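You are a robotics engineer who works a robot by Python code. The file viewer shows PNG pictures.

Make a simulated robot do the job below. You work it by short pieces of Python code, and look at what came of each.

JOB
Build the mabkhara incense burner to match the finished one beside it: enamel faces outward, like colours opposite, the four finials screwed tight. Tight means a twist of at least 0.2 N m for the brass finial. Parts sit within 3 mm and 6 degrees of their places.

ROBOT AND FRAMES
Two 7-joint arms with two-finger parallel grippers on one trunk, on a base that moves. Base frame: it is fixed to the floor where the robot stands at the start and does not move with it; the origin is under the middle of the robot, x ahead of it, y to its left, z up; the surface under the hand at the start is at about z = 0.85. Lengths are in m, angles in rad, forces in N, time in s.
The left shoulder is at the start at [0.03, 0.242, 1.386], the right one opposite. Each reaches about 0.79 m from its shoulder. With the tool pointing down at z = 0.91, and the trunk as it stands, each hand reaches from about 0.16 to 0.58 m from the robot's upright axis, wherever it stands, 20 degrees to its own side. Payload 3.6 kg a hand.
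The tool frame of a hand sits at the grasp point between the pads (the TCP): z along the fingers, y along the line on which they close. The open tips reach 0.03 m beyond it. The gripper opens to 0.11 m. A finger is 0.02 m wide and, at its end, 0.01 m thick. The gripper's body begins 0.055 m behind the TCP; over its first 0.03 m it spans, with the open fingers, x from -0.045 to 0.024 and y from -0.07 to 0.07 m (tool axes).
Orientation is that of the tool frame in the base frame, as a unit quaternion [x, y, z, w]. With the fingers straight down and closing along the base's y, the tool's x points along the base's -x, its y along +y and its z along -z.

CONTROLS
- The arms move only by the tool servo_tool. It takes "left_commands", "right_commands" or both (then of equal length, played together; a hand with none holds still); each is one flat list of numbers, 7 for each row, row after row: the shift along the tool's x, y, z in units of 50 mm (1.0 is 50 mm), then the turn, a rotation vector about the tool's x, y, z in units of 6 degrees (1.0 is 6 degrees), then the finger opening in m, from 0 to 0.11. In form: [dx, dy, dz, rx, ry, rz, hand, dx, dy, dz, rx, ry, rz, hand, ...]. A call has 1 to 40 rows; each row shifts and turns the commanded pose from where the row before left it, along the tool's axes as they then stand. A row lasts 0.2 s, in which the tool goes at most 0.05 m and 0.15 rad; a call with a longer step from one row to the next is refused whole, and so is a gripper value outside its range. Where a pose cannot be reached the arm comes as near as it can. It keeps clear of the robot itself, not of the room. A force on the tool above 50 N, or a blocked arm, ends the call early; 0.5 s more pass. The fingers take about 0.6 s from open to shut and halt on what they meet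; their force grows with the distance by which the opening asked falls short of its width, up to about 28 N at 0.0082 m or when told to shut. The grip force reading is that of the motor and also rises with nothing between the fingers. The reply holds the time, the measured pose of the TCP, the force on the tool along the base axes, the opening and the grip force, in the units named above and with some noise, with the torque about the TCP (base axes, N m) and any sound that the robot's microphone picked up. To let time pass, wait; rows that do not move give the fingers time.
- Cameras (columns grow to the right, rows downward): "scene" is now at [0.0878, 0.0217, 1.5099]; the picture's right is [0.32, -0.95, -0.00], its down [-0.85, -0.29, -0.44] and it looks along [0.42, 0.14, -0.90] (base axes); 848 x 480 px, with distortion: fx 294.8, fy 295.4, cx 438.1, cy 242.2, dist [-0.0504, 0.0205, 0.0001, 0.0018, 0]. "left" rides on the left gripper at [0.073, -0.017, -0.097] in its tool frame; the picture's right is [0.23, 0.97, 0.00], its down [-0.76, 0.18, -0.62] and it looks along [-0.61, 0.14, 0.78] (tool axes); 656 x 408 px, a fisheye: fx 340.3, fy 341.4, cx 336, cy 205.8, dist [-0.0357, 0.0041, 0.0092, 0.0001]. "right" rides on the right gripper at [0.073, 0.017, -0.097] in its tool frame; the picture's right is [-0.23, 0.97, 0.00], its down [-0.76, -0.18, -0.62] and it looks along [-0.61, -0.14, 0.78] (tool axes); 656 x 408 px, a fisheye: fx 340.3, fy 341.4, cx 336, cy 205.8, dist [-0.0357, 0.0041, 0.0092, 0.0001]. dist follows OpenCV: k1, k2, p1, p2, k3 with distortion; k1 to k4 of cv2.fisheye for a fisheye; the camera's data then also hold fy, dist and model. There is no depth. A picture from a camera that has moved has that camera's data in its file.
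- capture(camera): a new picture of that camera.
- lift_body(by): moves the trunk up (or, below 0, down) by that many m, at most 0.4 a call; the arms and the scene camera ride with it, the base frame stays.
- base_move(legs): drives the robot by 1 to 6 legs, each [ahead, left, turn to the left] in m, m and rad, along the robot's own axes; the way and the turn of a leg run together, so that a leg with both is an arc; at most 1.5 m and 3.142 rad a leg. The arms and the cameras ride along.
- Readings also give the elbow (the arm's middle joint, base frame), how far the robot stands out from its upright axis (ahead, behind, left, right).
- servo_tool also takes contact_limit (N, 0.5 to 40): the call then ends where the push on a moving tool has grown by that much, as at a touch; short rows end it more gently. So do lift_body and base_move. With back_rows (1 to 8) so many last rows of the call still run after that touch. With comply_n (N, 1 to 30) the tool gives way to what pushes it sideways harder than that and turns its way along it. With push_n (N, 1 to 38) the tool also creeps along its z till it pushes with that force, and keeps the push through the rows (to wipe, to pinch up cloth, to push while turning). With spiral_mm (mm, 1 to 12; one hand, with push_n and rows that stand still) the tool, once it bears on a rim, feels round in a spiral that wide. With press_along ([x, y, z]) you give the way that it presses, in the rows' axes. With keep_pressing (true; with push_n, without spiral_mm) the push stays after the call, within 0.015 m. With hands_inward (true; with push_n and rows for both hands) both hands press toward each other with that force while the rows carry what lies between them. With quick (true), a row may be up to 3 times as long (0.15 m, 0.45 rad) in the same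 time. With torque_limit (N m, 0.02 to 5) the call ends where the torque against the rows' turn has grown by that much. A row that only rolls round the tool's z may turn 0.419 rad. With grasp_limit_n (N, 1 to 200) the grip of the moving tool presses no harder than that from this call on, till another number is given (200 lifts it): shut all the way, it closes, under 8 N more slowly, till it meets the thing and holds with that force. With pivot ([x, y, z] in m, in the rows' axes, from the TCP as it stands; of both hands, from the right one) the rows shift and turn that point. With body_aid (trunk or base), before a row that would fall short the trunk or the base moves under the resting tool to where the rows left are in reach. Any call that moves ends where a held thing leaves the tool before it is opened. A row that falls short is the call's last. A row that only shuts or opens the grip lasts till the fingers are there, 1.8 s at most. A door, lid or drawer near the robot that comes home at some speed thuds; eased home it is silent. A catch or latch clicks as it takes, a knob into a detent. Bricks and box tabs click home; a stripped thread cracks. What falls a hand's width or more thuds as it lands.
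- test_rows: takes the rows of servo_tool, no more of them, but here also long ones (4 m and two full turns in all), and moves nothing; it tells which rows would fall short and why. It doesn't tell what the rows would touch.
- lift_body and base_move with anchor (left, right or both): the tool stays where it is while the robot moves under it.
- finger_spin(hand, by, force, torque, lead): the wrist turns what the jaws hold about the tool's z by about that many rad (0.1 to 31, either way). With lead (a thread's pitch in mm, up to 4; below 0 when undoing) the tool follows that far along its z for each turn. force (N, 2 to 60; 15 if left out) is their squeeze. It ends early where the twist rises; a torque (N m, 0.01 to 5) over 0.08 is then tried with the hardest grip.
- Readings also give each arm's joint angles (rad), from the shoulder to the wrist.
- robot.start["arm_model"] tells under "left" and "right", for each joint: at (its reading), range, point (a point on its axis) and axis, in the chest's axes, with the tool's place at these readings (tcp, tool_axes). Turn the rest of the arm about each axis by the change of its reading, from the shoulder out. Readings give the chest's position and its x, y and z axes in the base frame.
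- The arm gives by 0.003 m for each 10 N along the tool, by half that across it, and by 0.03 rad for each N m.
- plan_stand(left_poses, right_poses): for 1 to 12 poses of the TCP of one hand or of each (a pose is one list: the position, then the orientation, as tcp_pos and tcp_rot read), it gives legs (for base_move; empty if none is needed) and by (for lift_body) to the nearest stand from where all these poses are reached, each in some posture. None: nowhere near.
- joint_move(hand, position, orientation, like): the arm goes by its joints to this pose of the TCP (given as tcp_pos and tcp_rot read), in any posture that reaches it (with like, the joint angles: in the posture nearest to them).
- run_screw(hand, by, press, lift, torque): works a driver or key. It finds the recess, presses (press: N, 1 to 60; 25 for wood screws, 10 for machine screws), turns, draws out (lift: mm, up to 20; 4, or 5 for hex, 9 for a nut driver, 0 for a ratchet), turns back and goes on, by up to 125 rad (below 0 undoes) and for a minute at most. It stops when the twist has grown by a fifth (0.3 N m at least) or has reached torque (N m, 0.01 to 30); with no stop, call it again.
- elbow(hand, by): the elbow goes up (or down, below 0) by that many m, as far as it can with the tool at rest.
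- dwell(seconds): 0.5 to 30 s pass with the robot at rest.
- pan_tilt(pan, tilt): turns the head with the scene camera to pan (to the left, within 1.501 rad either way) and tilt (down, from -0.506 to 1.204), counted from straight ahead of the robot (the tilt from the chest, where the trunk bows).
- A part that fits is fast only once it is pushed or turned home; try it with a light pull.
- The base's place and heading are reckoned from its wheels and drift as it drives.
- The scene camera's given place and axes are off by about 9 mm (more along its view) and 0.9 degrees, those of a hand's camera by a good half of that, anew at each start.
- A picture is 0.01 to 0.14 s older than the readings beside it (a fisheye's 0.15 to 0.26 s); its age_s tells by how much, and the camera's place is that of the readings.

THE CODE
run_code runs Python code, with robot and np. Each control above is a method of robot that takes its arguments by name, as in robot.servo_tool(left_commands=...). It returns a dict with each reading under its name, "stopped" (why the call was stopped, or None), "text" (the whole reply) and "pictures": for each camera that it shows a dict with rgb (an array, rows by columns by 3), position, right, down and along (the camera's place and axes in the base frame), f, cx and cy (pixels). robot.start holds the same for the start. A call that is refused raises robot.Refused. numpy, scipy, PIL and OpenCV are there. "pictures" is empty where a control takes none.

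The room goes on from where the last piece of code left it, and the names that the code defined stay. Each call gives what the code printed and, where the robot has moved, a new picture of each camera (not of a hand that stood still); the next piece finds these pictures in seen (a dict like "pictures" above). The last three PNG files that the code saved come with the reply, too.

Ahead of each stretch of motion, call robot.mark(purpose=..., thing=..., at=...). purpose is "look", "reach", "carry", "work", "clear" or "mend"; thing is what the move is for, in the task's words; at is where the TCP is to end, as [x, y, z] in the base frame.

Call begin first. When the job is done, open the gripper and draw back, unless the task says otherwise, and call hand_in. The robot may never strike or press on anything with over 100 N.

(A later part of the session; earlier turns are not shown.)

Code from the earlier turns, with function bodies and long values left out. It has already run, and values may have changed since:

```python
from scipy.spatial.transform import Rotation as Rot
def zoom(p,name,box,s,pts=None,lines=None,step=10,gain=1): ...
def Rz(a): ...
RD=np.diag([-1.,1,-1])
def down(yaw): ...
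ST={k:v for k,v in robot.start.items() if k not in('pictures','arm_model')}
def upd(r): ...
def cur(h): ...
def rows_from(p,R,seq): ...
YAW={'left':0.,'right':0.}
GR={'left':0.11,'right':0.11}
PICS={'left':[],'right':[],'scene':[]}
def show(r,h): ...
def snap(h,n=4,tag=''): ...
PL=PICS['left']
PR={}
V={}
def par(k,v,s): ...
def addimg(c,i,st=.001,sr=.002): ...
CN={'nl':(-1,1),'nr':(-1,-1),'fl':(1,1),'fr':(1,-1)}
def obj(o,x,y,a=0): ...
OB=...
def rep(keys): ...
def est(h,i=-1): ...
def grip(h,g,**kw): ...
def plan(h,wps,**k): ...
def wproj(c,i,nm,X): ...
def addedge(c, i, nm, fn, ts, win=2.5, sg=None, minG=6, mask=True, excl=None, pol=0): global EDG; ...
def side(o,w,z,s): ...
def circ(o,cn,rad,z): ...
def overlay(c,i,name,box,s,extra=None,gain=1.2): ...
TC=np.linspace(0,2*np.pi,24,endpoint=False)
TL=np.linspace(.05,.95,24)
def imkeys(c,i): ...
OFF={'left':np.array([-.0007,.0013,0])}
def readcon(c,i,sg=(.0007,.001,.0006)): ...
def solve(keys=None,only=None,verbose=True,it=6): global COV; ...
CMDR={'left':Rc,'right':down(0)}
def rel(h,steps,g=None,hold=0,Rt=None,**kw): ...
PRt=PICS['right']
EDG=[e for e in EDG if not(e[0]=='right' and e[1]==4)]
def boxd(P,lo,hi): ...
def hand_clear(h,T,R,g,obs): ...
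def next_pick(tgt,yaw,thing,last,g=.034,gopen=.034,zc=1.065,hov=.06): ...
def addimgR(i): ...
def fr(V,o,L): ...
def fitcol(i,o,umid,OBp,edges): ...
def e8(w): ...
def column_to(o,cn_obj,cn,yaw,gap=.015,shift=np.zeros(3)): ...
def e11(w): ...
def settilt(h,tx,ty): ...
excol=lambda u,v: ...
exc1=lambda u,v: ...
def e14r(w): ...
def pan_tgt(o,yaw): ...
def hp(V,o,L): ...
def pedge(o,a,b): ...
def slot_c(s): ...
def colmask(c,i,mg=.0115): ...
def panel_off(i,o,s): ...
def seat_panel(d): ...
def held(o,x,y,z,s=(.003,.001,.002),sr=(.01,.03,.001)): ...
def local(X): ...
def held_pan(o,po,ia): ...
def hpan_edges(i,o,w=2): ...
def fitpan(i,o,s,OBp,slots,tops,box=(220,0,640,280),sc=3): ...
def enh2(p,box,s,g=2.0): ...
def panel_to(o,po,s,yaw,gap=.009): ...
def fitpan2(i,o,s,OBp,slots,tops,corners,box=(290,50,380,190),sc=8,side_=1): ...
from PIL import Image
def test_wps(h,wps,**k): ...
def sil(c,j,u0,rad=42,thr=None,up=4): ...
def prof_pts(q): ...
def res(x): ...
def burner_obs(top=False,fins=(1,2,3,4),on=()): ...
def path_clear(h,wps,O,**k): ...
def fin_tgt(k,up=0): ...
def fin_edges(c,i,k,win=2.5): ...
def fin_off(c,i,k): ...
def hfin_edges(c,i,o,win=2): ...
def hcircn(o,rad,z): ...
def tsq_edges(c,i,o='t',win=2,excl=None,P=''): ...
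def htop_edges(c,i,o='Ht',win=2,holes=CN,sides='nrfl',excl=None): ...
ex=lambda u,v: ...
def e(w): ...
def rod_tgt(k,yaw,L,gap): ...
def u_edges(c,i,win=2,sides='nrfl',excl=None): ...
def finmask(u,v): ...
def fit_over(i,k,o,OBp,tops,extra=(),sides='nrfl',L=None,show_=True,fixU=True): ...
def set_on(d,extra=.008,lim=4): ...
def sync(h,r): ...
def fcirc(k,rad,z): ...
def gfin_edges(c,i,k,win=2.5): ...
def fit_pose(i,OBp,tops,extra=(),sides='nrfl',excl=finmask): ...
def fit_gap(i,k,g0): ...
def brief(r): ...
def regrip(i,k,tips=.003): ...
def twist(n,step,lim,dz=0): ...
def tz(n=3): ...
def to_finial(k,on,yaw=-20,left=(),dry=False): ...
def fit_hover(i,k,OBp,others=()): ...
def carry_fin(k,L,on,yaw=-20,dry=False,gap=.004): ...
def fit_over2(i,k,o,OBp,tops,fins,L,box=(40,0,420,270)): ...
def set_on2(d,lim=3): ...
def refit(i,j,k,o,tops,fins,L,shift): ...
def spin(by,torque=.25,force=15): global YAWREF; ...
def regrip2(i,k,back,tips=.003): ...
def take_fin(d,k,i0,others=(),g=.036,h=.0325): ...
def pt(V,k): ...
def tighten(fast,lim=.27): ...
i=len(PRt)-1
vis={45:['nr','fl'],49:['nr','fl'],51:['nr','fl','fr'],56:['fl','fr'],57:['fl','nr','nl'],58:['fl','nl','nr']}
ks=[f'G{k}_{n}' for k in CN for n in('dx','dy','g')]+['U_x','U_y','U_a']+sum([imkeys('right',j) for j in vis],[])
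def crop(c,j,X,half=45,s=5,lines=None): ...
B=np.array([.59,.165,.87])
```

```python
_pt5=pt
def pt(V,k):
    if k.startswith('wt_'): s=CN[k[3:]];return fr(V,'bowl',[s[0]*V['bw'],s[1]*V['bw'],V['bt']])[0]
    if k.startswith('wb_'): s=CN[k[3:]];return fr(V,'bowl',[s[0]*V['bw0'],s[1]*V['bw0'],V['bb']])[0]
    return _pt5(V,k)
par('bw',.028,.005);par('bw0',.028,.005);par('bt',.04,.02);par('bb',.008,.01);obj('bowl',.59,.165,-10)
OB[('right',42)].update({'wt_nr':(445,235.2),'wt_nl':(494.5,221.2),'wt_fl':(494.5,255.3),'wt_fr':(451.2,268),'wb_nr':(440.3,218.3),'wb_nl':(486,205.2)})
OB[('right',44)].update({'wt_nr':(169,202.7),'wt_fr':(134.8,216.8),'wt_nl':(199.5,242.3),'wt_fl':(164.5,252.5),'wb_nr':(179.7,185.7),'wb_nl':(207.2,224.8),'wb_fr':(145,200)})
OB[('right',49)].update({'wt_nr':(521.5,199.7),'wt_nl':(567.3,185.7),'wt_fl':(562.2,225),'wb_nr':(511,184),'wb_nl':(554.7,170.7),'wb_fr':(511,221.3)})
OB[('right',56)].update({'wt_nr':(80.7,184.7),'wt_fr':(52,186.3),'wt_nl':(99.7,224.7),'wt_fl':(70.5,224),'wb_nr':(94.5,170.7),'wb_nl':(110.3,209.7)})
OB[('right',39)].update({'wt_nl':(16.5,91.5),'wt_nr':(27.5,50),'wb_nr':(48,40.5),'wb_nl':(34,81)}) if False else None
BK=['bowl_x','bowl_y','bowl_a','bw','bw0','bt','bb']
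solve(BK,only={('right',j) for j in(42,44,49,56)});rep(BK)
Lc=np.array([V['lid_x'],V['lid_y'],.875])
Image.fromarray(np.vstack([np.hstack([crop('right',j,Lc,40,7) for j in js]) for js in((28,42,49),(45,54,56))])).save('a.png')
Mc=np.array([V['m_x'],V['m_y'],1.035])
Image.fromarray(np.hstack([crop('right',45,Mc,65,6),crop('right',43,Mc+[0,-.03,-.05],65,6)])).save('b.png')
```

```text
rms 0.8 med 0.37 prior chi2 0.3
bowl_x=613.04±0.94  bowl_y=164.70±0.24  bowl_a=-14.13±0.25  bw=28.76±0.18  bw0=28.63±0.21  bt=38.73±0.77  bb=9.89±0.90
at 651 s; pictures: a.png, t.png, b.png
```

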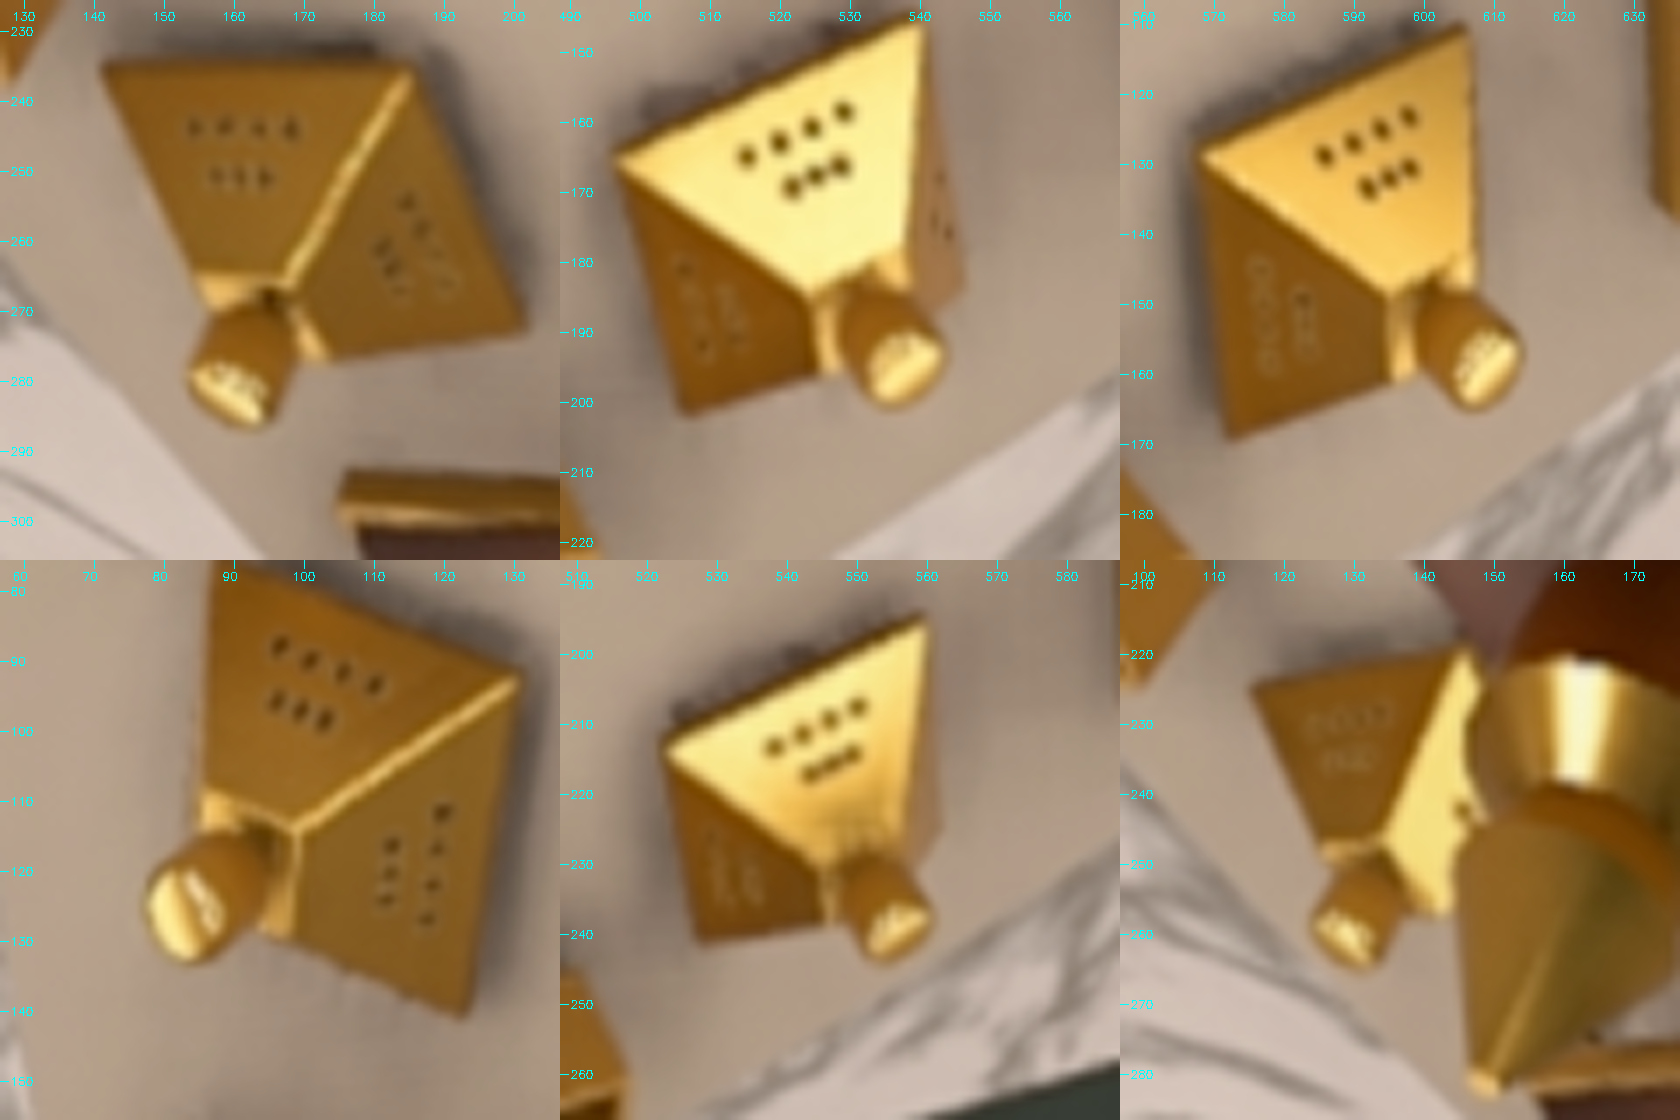

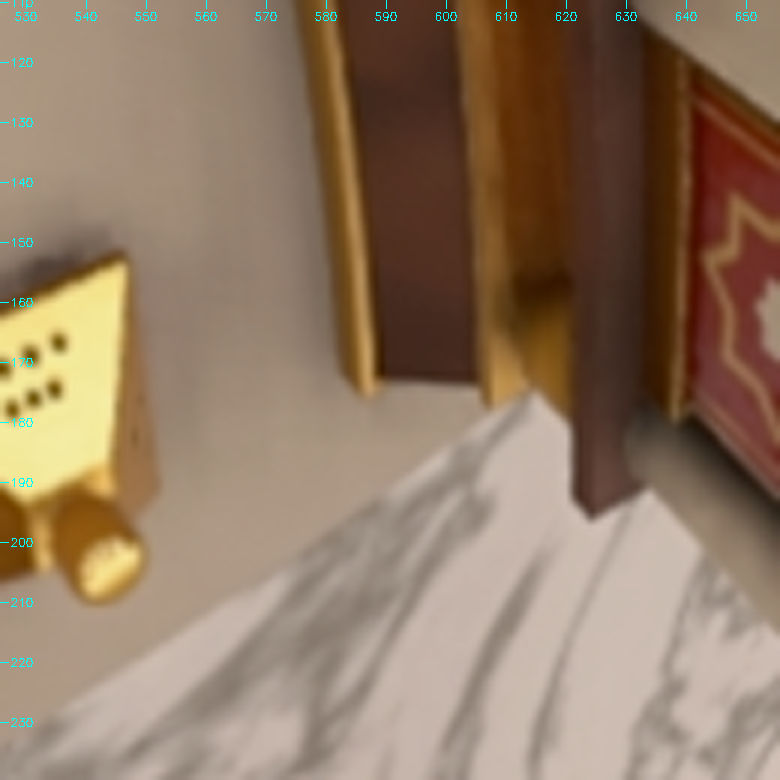

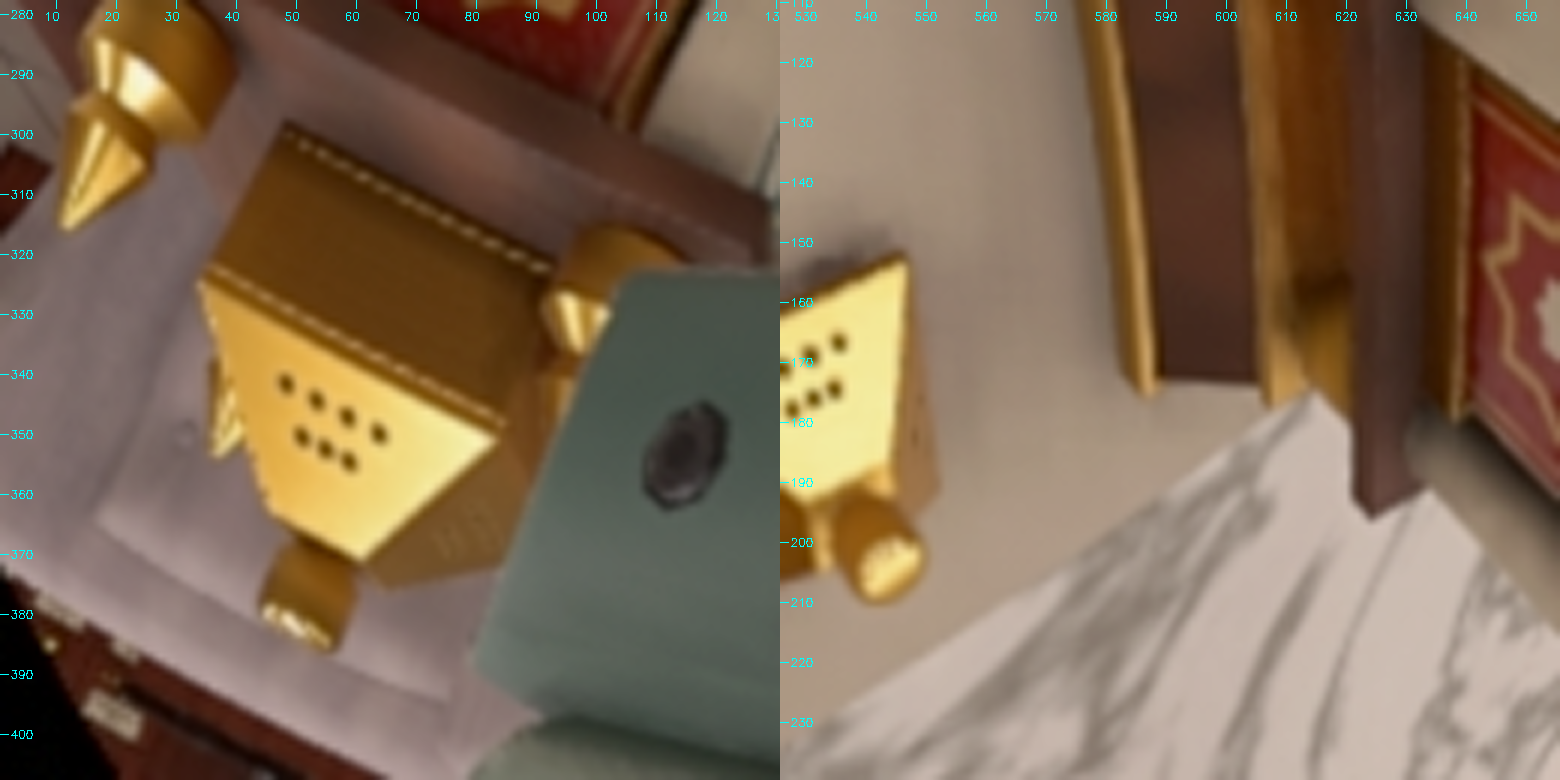

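```python
_pt6=pt
def pt(V,k):
    if k.startswith('lt_'): s=CN[k[3:]];return fr(V,'lid',[s[0]*V['ltw'],s[1]*V['ltw'],V['lth']])[0]
    if k=='lknob': return fr(V,'lid',[0,0,V['lkh']])[0]
    return _pt6(V,k)
par('ltw',.009,.004);par('lth',.038,.02);par('lkh',.056,.02);par('lkr',.008,.003)
OB.setdefault(('right',28),{})
if 'right#28_t0' not in V: addimgR(28)
OB[('right',28)].update({'lid_fr':(141,235),'lid_nr':(185.4,235),'lid_nl':(202.1,272.7),'lt_fr':(154.4,264.6),'lt_nr':(168,266),'lt_nl':(173.6,277),'lknob':(159.6,282),'rt_fr':(299.5,109),'rt_nr':(636.5,65.5),'wt_nr':(113.5,189.3),'wt_nl':(128,237.3),'wb_nr':(128,171)})
OB[('right',42)].update({'lid_nr':(496,165.4),'lid_nl':(540.4,145.7),'lid_fr':(506.3,202.1),'lt_nr':(524,184.9),'lt_nl':(537.6,177.9),'lt_fr':(525.7,196.1),'lknob':(537.6,195)})
OB[('right',45)].update({'lid_nr':(131.3,93),'lid_nl':(123,141.3),'lt_nr':(99,114.4),'lt_fr':(85.7,108.9),'lt_nl':(98.3,129.4),'lknob':(83.3,126),'wt_nl':(80.7,65),'wt_nr':(100.3,6.3)})
OB[('right',49)].update({'lid_nr':(567.7,128.7),'lid_nl':(606.3,110.4),'lid_fr':(571.9,169.4),'lt_nr':(594.7,149),'lt_nl':(606.9,142.6),'lknob':(609.1,159.4)})
LK=['lid_x','lid_y','lid_a','lids','lidh','ltw','lth','lkh']
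js=(28,42,44,45,49,56)
solve(LK+BK+imkeys('right',28),only={('right',j) for j in js})
for w in (3,2):
    for j in (28,42,45,49): addedge('right',j,'lknob',circ('lid',None,'lkr','lkh'),TC[::2],w,sg=.5)
    solve(LK+BK+['lkr']+imkeys('right',28),only={('right',j) for j in js})
rep(LK+['lkr']+BK)
def lid_lines(c,j): 
    t=np.linspace(0,6.3,20)
    return [wproj(c,j,'w',side('lid',a,b,s)(V,np.linspace(0,1,4))) for s in 'nrfl' for a,b in(('lids','lidh'),('ltw','lth'))]+[wproj(c,j,'w',circ('lid',None,'lkr',V['lkh']-z)(V,t)) for z in(0,.012)]
Image.fromarray(np.hstack([crop('right',j,Lc,40,6,lines=lid_lines('right',j)) for j in (28,42,45)])).save('a.png')
def pose(X,yaw): return [float(v) for v in list(X)+list(Rot.from_matrix(down(yaw)).as_quat())]
Bg=np.array([V['bowl_x'],V['bowl_y'],V['z0']+.047]);Lg=np.array([V['lid_x'],V['lid_y'],V['z0']+.07]);Cc=np.array([V['U_x'],V['U_y'],1.07])
for nm,kw in (('L bowl',dict(left_poses=[pose(Bg,-14)])),('L lid',dict(left_poses=[pose(Lg,-4)])),('L all',dict(left_poses=[pose(Bg,-14),pose(Bg+[0,0,.05],-14),pose(Lg,-4),pose(Cc,7.3),pose(Cc+[0,0,.06],7.3)])),('R all',dict(right_poses=[pose(Bg,-14),pose(Lg,-4),pose(Cc,7.3),pose(Cc+[0,0,.06],7.3)]))):
    try: print(nm,robot.plan_stand(**kw)['text'])
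    except Exception as e: print(nm,e)
```

```text
rms 0.81 med 0.38 prior chi2 3.9
rms 0.81 med 0.39 prior chi2 3.9
rms 0.8 med 0.39 prior chi2 4.1
lid_x=578.88±0.47  lid_y=254.84±0.32  lid_a=-3.87±0.35  lids=28.77±0.18  lidh=7.87±0.59  ltw=8.76±0.17  lth=32.17±0.55  lkh=46.71±0.50  lkr=6.34±0.17  bowl_x=613.12±0.70  bowl_y=164.67±0.22  bowl_a=-14.15±0.23  bw=28.74±0.16  bw0=28.64±0.20  bt=38.61±0.60  bb=9.81±0.70
L bowl legs: []
by: -0.4
L lid legs: []
by: -0.3
L all legs: []
by: -0.4
R all legs: [[-0.075, 0.225, 0.0], [0.0, 0.0, 0.524]]
by: -0.3
at 651 s; pictures: scene, t.png, a.png
```

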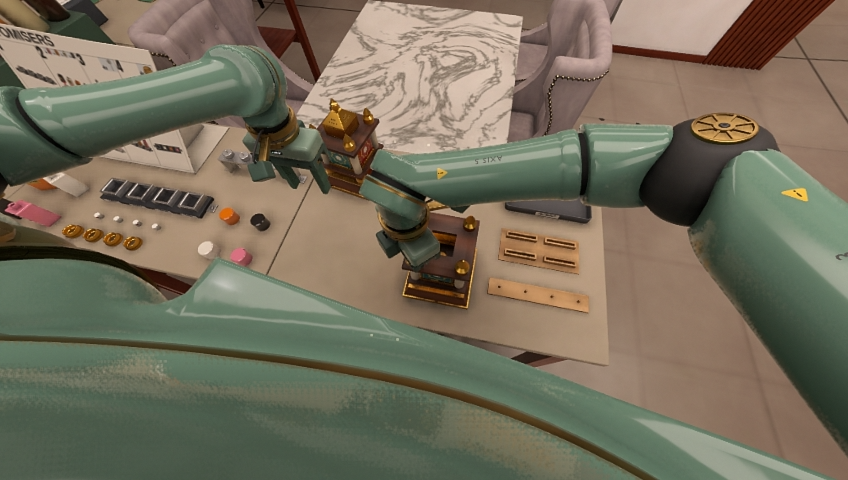

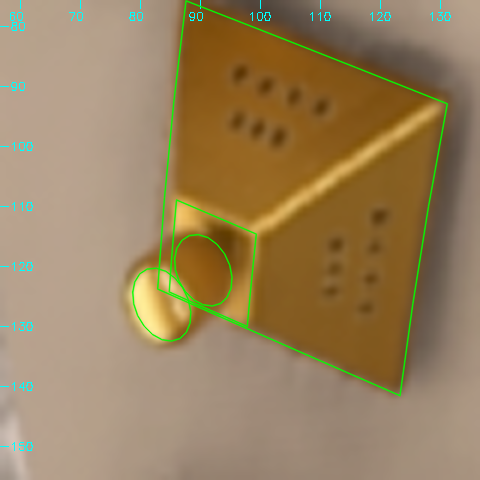

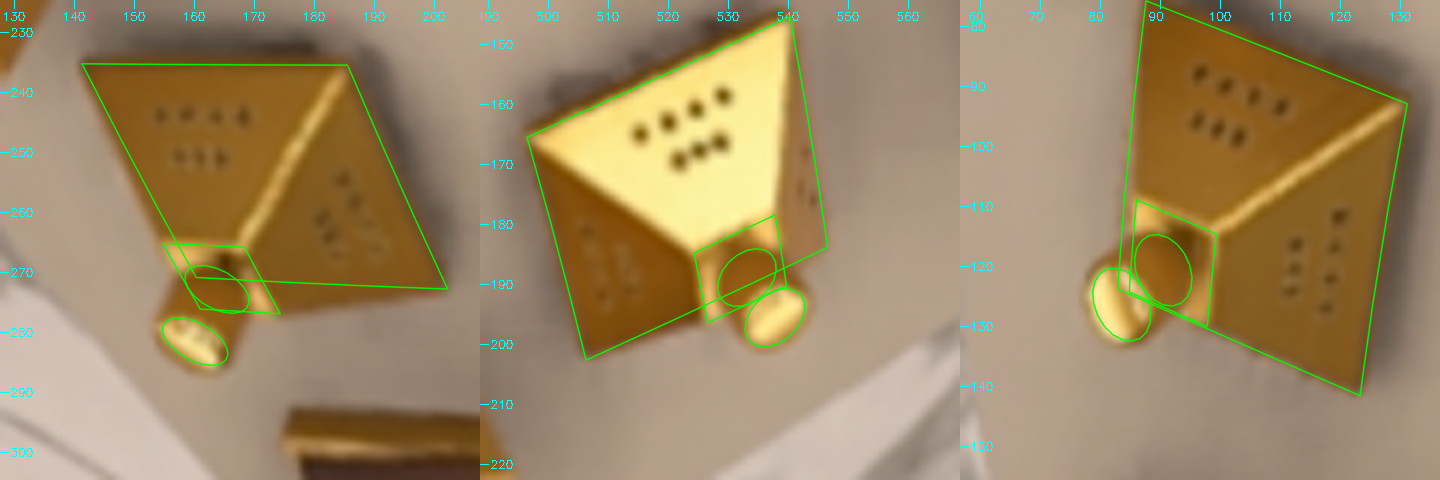

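```python
def ori(az,tilt,roll=0): return Rz(az)@Rot.from_rotvec([0,-np.radians(tilt),0]).as_matrix()@Rz(roll)@RD
def tryp(h,poses):
    p,R=cur(h);seq=[]
    for q,Q in poses:
        p1,R1=(p,R) if not seq else seq[-1][:2]
        n=int(max(1,np.ceil(np.linalg.norm(q-p1)/.12),np.ceil(np.linalg.norm(Rot.from_matrix(R1.T@Q).as_rotvec())/.45)));w=Rot.from_matrix(R1.T@Q).as_rotvec()
        for k in range(1,n+1): seq.append((p1+(q-p1)*k/n,R1@Rot.from_rotvec(w*k/n).as_matrix(),.05))
    return len(seq),robot.test_rows(**{h+'_commands':rows_from(p,R,seq)})['text'][:330]
for tilt in (10,15,20,25,30):
    R=ori(-14.1,tilt);tip=np.array([V['bowl_x'],V['bowl_y'],V['z0']+.018]);T=tip-R[:,2]*.03
    print('bowl',tilt,tryp('left',[(np.array([.46,.27,1.1]),ori(0,tilt)),(T+[-.02,0,.07],R),(T,R),(T+[0,0,.02],R)]))
for tilt in (0,5,10,15,20):
    R=ori(-3.9,tilt);tip=np.array([V['lid_x'],V['lid_y'],V['z0']+.035]);T=tip-R[:,2]*.03
    print('lid',tilt,tryp('left',[(np.array([.46,.25,1.1]),ori(0,tilt)),(T+[-.01,0,.04],R),(T,R)]))
```

```text
bowl 10 (6, 'left hand would fall short: row 5, 6 (row 5: the arm is stretched; short by 0.036 m and 0.0 rad; the last pose is in reach with the trunk moved by -0.15 m; with body_aid the robot looks for a place from which the rows are in reach)')
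bowl 15 (6, 'left hand would fall short: row 5 (row 5: the arm would meet the other arm; short by 0.015 m and 0.0 rad; another posture of the arm reaches the last pose; with body_aid the robot looks for a place from which the rows are in reach)')
bowl 20 (6, 'every row is in reach')
bowl 25 (6, 'every row is in reach')
bowl 30 (6, 'every row is in reach')
lid 0 (5, 'left hand would fall short: row 5 (row 5: the arm is stretched; short by 0.015 m and 0.0 rad; the last pose is in reach with the trunk moved by -0.1 m; with body_aid the robot looks for a place from which the rows are in reach)')
lid 5 (5, 'every row is in reach')
lid 10 (5, 'every row is in reach')
lid 15 (5, 'every row is in reach')
lid 20 (5, 'every row is in reach')
at 651 s; pictures: scene
```

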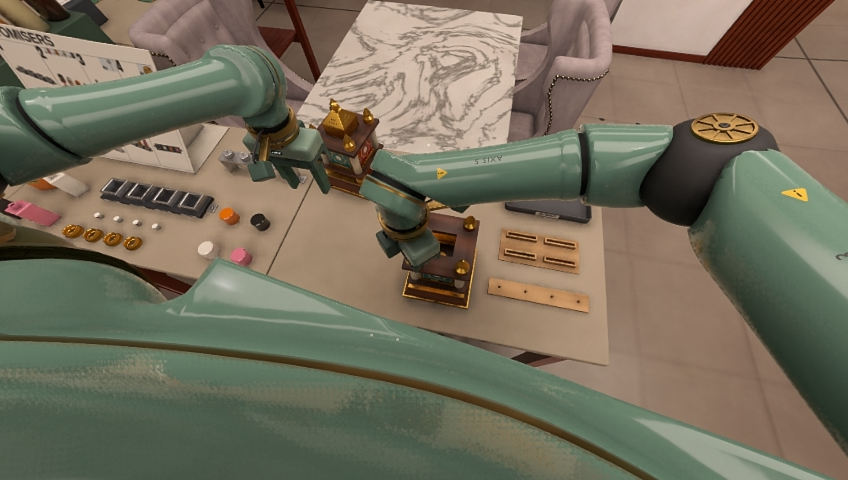

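```python
ANG={'left':np.array([7.3,0.])}
def path2(p0,a0,wps,v=.035,w=7.5,rad=.03,ease=2.5):
    # wps: (pos,(az,tilt),grip)
    K=[np.r_[p0,a0,0]]+[np.r_[q,a,n+1] for n,(q,a,g) in enumerate(wps)];pts=[K[0]]
    for i in range(1,len(K)-1):
        a,b,c=K[i-1],K[i],K[i+1];la=np.linalg.norm((a-b)[:3])+1e-9;lc=np.linalg.norm((c-b)[:3])+1e-9
        s=b+(a-b)*min(rad/la,.5 if i>1 else .8);e=b+(c-b)*min(rad/lc,.5 if i<len(K)-2 else .8)
        for t in np.linspace(0,1,12): pts.append((1-t)**2*s+2*t*(1-t)*b+t*t*e)
    pts=np.array(pts+[K[-1]]);d=np.diff(pts,axis=0);c=np.maximum(np.linalg.norm(d[:,:3],axis=1)/v,np.linalg.norm(d[:,3:5],axis=1)/w)+1e-9
    s=np.r_[0,np.cumsum(c)];L=s[-1];n=1
    while True:
        k=np.arange(n)+.5;sp=np.minimum(1,np.minimum(k,n-k)/ease+.1)
        if sp.sum()>=L: break
        n+=1
    out=[]
    for x in np.cumsum(sp)/sp.sum()*L:
        q=np.array([np.interp(x,s,pts[:,j]) for j in range(6)])
        out.append((q[:3],ori(q[3],q[4]),wps[int(np.clip(np.ceil(q[5]-1e-6),1,len(wps)))-1][2]))
    return out
def world_obs(lid=True,bowl=False,bowl_on=False):
    O=burner_obs(top=True,fins=(),on=CN);O['Ftips']=(np.array([pt(V,'gt_'+k) for k in CN]),.001);l=np.linspace(0,1,25)
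    O['model']=(np.vstack([side('m',w,z,s)(V,l) for s in 'nrfl' for w,z in((.075,.01),(.062,.074),(.064,.146),(.064,.156),(.058,.175),(.048,.198),(.029,.19),(.008,.228))]),0)
    if lid: O['lid']=(np.vstack([side('lid',w,z,s)(V,l) for s in 'nrfl' for w,z in((.0288,.008),(.019,.02),(.009,.032),(.0075,.047))]),0)
    if bowl: O['bowl']=(np.vstack([side('bowl',.0288,z,s)(V,l) for s in 'nrfl' for z in(.01,.025,.039)]),0)
    if bowl_on: O['bowlon']=(np.vstack([side('U',.0288,z,s)(V,l) for s in 'nrfl' for z in(.01,.025,.039)]),0)
    return O
def seq_clear(h,seq,O,gmin=0):
    best={}
    for q,Q,g in seq:
        for d,nm,b in hand_clear(h,q,Q,max(g,gmin),O)[:5]:
            if (nm,b) not in best or d<best[nm,b]: best[nm,b]=d
    return [(float(round(d*1000,1)),)+k for k,d in sorted(best.items(),key=lambda x:x[1])[:8]]
def goL(wps,hold=2,O=None,dry=False,gmin=0,right=None,delay=0,**k):
    p=cur('left')[0];seq=path2(p,ANG['left'],wps,**k);rows=rows_from(p,CMDR['left'],seq)+[0,0,0,0,0,0,wps[-1][2]]*hold
    if O: print(len(seq),seq_clear('left',seq,O,gmin))
    kw={'left_commands':[0,0,0,0,0,0,GR['left']]*delay+rows}
    if right is not None:
        n=len(kw['left_commands'])//7;assert n>=len(right)//7;kw['right_commands']=right+[0,0,0,0,0,0,right[-1]]*(n-len(right)//7)
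    t=robot.test_rows(**kw)['text']
    if dry or 'every row is in reach' not in t: print(t);return None
    r=upd(robot.servo_tool(**kw));ANG['left']=np.array(wps[-1][1],float);CMDR['left']=ori(*wps[-1][1]);GR['left']=wps[-1][2];show(r,'left')
    if r['stopped']: print('!!! stopped')
    return r
TB=25;azb=np.degrees(V['bowl_a']);Rb=ori(azb,TB)
tipb=fr(V,'bowl',[.0045,0,.018])[0];Tb=tipb-Rb[:,2]*.03+OFF['left'];print(Tb)
wl=[(np.array([.47,.25,1.11]),(-4,14),.074),(Tb+[-.025,.008,.13],(azb,TB),.074),(Tb+[0,0,.05],(azb,TB),.074),(Tb+[0,0,.014],(azb,TB),.074)]
p0=cur('right')[0];y0=YAW['right'];CMDR['right']=cur('right')[1]
g0=GR['right'];GR['right']=.04
wr=[(np.r_[p0[:2],1.10],y0,.04),(np.array([.30,-.24,1.10]),y0,.04)];rr=plan('right',wr,rad=.02);print(len(rr)//7,path_clear('right',wr,world_obs(),rad=.02));GR['right']=g0
goL(wl+[(Tb,(azb,TB),.074)],O=world_obs(bowl=True),dry=True,right=rr,delay=4)
```

```text
[0.6045 0.168  0.8959]
15 [(np.float64(7.1), 'Fnl', 'fin+'), (np.float64(7.1), 'Fnl', 'tip+'), (np.float64(7.9), 'Fnl', 'tip-'), (np.float64(7.9), 'Fnl', 'fin-'), (np.float64(16.9), 'Fnr', 'tip-'), (np.float64(19.6), 'Fnr', 'tip+'), (np.float64(20.8), 'Ftips', 'tip-')]
16 [(7.1, 'bowl', 'tip-'), (7.1, 'bowl', 'fin-'), (9.3, 'bowl', 'tip+'), (9.3, 'bowl', 'fin+'), (18.1, 'lid', 'tip+'), (39.1, 'lid', 'fin+'), (60.5, 'model', 'tip+'), (62.0, 'Ffl', 'cam')]
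every row is in reach
at 651 s; pictures: scene
```

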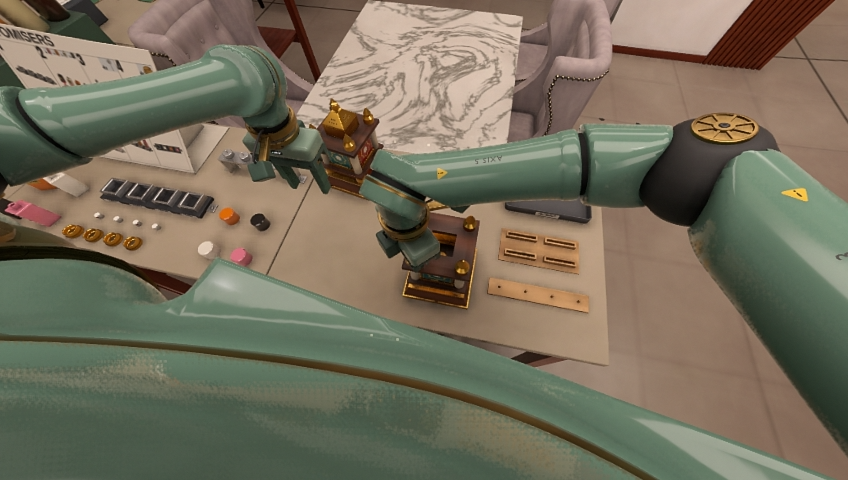

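```python
robot.mark(purpose='clear',thing='brass finial',at=[.30,-.24,1.10])
grip('right',.04)
rr=plan('right',wr,rad=.02)
robot.mark(purpose='reach',thing='brass bowl',at=list(map(float,Tb)))
r=goL(wl,O=world_obs(bowl=True),right=rr,delay=4,hold=3);CMDR['right']=down(y0);GR['right']=.04
print(ST['left_elbow'],ST['left_joint angles'],ST['chest position'])
p=snap('left',8,tag='hover bowl');i=len(PL)-1
zoom(p,'b.png',(0,0,656,408),2,step=50,gain=1.2)
```

```text
t 651.3 stop None | pos [0.2812, 0.1307, 1.0389] F [0.4, 0.6, 0.6] T [-0.04, -0.01, 0.01] w 0.0399 gf 0.0 j7 2.021
    ['left_mean force: [-0.19, -0.14, 0.19]', 'right_mean force: [-0.61, -0.29, -0.83]', "right joints allow a turn about the tool's z of: [1.396, -5.061]"]
15 [(7.1, 'bowl', 'tip-'), (9.3, 'bowl', 'tip+'), (11.0, 'bowl', 'fin-'), (12.5, 'bowl', 'fin+'), (26.2, 'lid', 'tip+'), (47.1, 'lid', 'fin+'), (60.8, 'model', 'tip+'), (63.1, 'Ffl', 'cam')]
t 655.7 stop None | pos [0.6042, 0.1676, 0.9096] F [-1.1, -0.6, 0.2] T [-0.04, -0.02, -0.04] w 0.0738 gf 0.1 j7 0.489
    ['left_mean force: [0.15, 0.08, -0.46]', 'right_mean force: [-0.22, 0.05, -0.15]', "left joints allow a turn about the tool's z of: [3.491, -3.316]", "right joints allow a turn about the tool's z of: [1.571, -4.712]"]
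[0.2693, 0.2801, 1.1817] [0.859, 0.201, -0.956, 0.742, 0.963, -1.005, 0.489] [0.0114, 0.0002, 1.3805]
left 36 hover bowl camTCP [0.6034 0.1671 0.9098] read-cam mm [ 0.8129  0.5387 -0.1702] yaw -14.21 tilt [23.4659 -6.1375]
at 656 s; pictures: scene, right, left, b.png
```

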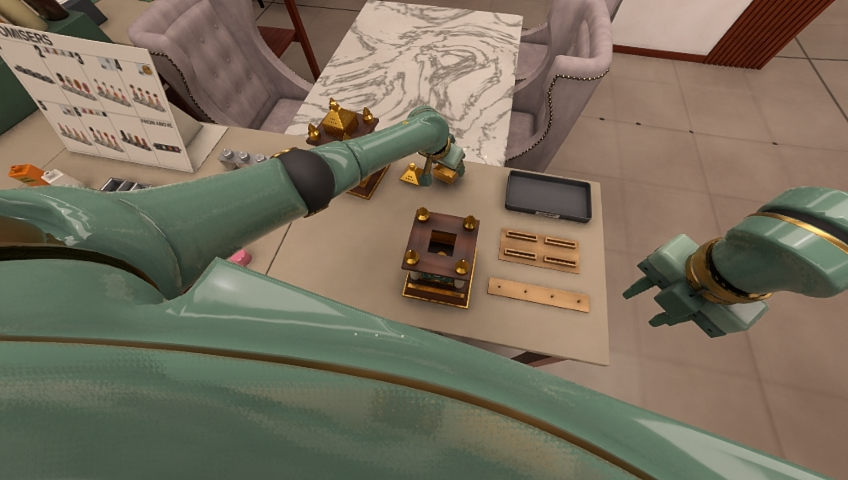

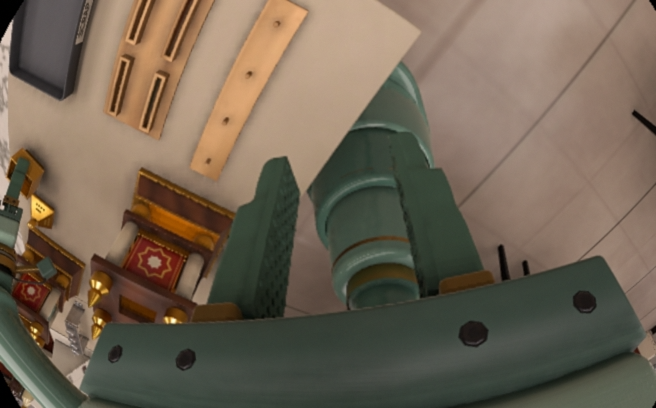

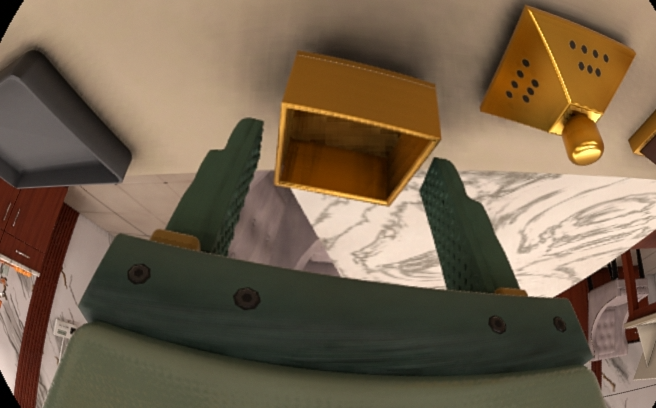

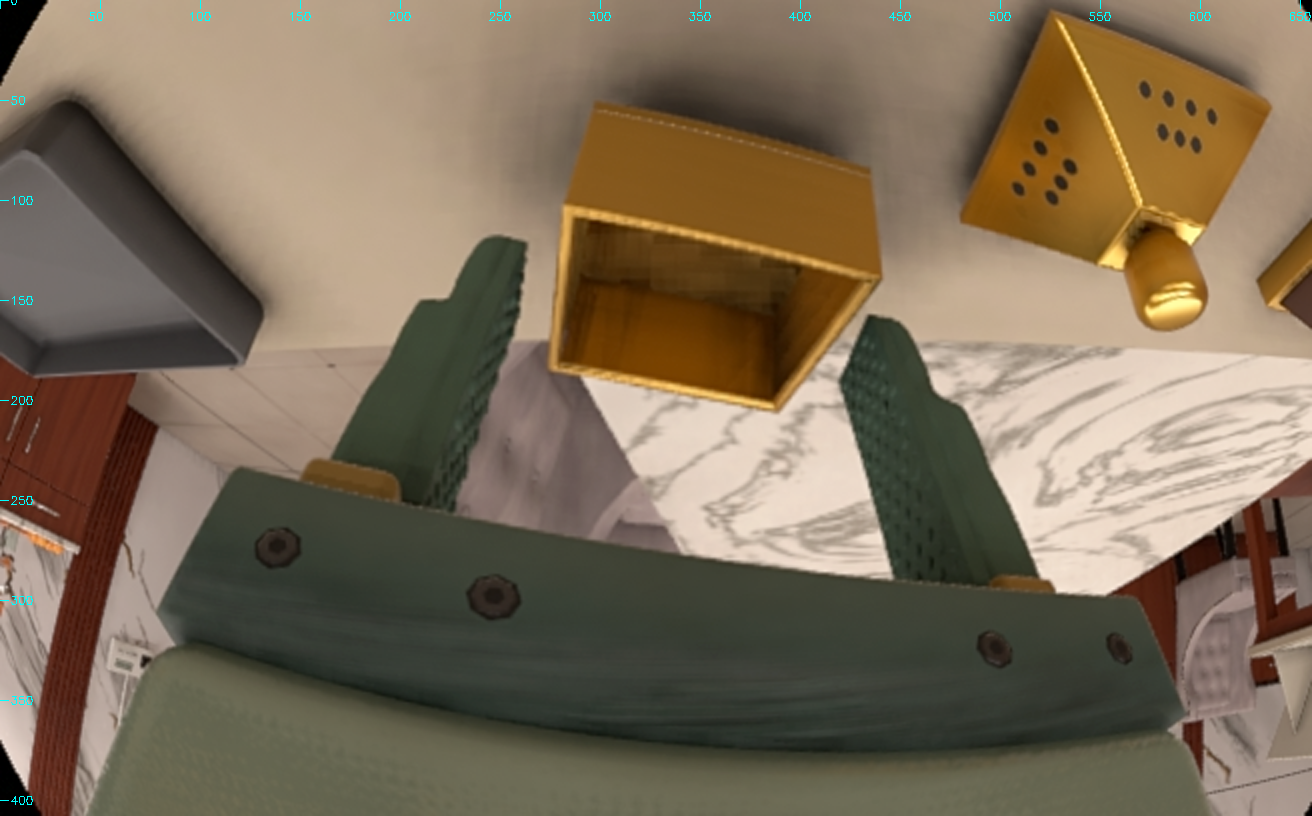

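```python
i=36;addimg('left',i,.0016,.002);readcon('left',i,sg=(.001,.001,.001))
OB[('left',i)]={'wt_nr':(282,102),'wt_nl':(440.7,138.3),'wt_fl':(388.7,206),'wt_fr':(274.7,185.3),'wb_nr':(298.3,50.7),'wb_nl':(434.3,84.3),
 'lid_nr':(527,8),'lid_nl':(635.5,53),'lid_fr':(480.3,110),'lt_nr':(570.7,102.5),'lt_nl':(602,113.7),'lt_fr':(549,132)}
js={('right',j) for j in (28,42,44,45,49,56)}|{('left',i)}
solve(LK+BK+imkeys('left',i),only=js)
def bowl_edges(c,i,o='bowl',win=2,excl=None,top='nrfl',bot='n'):
    for s in top: addedge(c,i,o+'t'+s,side(o,'bw','bt',s),TL,win,excl=excl)
    for s in bot: addedge(c,i,o+'b'+s,side(o,'bw0','bb',s),TL,win,excl=excl)
for w in (2,1.5):
    bowl_edges('left',i,win=w);solve(LK+BK+imkeys('left',i),only=js)
rep(LK+BK+imkeys('left',i))
t=np.linspace(0,6.3,30)
overlay('left',i,'a.png',(250,0,656,230),4,extra=[('w',circ('lid',None,.0075,z)(V,t)) for z in(.036,.045)]+[('w',circ('lid',None,'lkr','lkh')(V,t))]+[('w',side('bowl',.0235,0,s)(V,np.linspace(0,1,5))) for s in 'nrl'])
T,Rt=est('left',i);Tg=fr(V,'bowl',[.0045,0,.018])[0]-Rt[:,2]*.03;d=Tg-T;print(d*1000,Rt.T@d*1000,'closing axis vs bowl y',np.degrees(Rz(np.degrees(V['bowl_a'])).T@Rt[:,1]))
```

```text
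rms 0.8 med 0.39 prior chi2 4.1
rms 0.8 med 0.41 prior chi2 6.1
rms 0.79 med 0.4 prior chi2 8.3
lid_x=578.97±0.36  lid_y=254.83±0.28  lid_a=-3.82±0.22  lids=28.86±0.13  lidh=7.92±0.45  ltw=8.78±0.10  lth=32.24±0.39  lkh=46.66±0.39  bowl_x=612.10±0.54  bowl_y=164.43±0.18  bowl_a=-14.16±0.12  bw=28.73±0.11  bw0=28.62±0.14  bt=39.71±0.44  bb=9.96±0.55  left#36_t0=3.04±0.29  left#36_t1=-0.25±0.21  left#36_t2=-0.60±0.29  left#36_r0=0.04±0.09  left#36_r1=0.20±0.08  left#36_r2=0.09±0.09
[ -2.1627  -0.3062 -13.245 ] [ 7.4014 -0.7724 11.1724] closing axis vs bowl y [-0.0378 57.2953 -0.2256]
at 656 s; pictures: a.png
```

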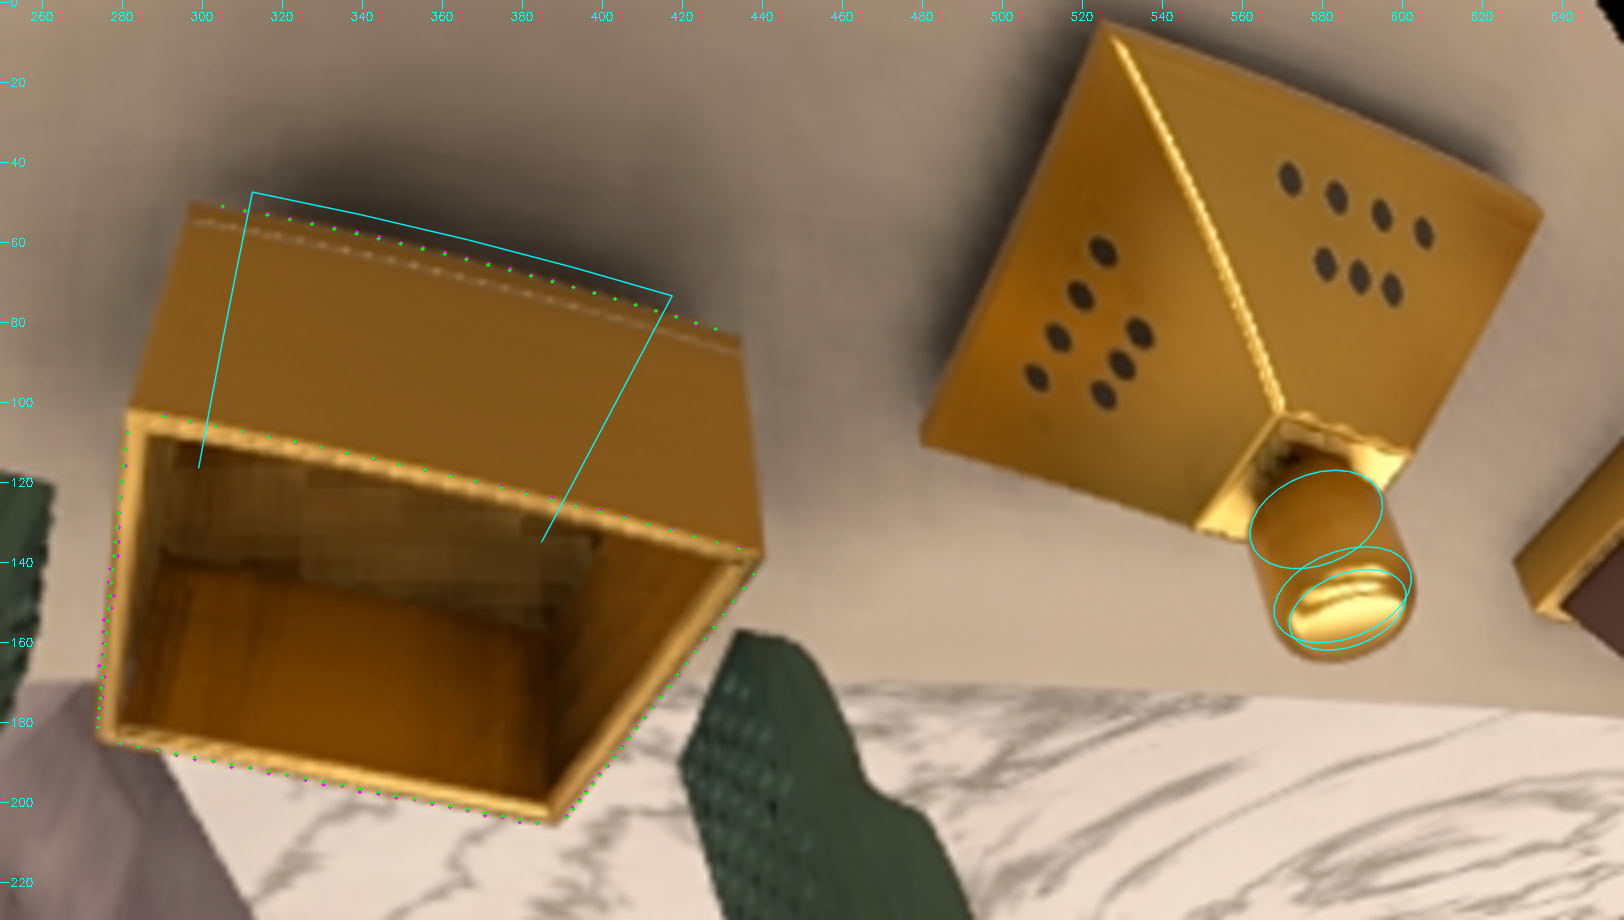

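```python
r=rel('left',[d*.6,d*.4],g=.068)
r=grip('left',0.0)
p=snap('left',8,tag='gripped bowl');i=len(PL)-1
zoom(p,'b.png',(250,0,656,260),4,step=20,gain=1.2)
```

```text
t 656.7 stop None | pos [0.6037, 0.1675, 0.8963] F [0.3, 0.0, 0.3] T [0.0, 0.02, 0.01] w 0.0678 gf 0.1 j7 0.41
    ["left joints allow a turn about the tool's z of: [3.491, -2.793]"]
t 658.0 stop None | pos [0.6037, 0.1673, 0.896] F [0.0, 0.3, 0.6] T [0.02, 0.01, 0.0] w 0.0577 gf 28.5 j7 0.408
    ['left_mean force: [-0.09, -0.06, 0.07]', 'right_mean force: [0.24, 0.04, 0.27]', "left joints allow a turn about the tool's z of: [3.491, -2.793]"]
left 37 gripped bowl camTCP [0.6033 0.1654 0.8955] read-cam mm [0.4215 1.9055 0.4751] yaw -14.06 tilt [23.3601 -6.1176]
at 658 s; pictures: scene, left, b.png
```

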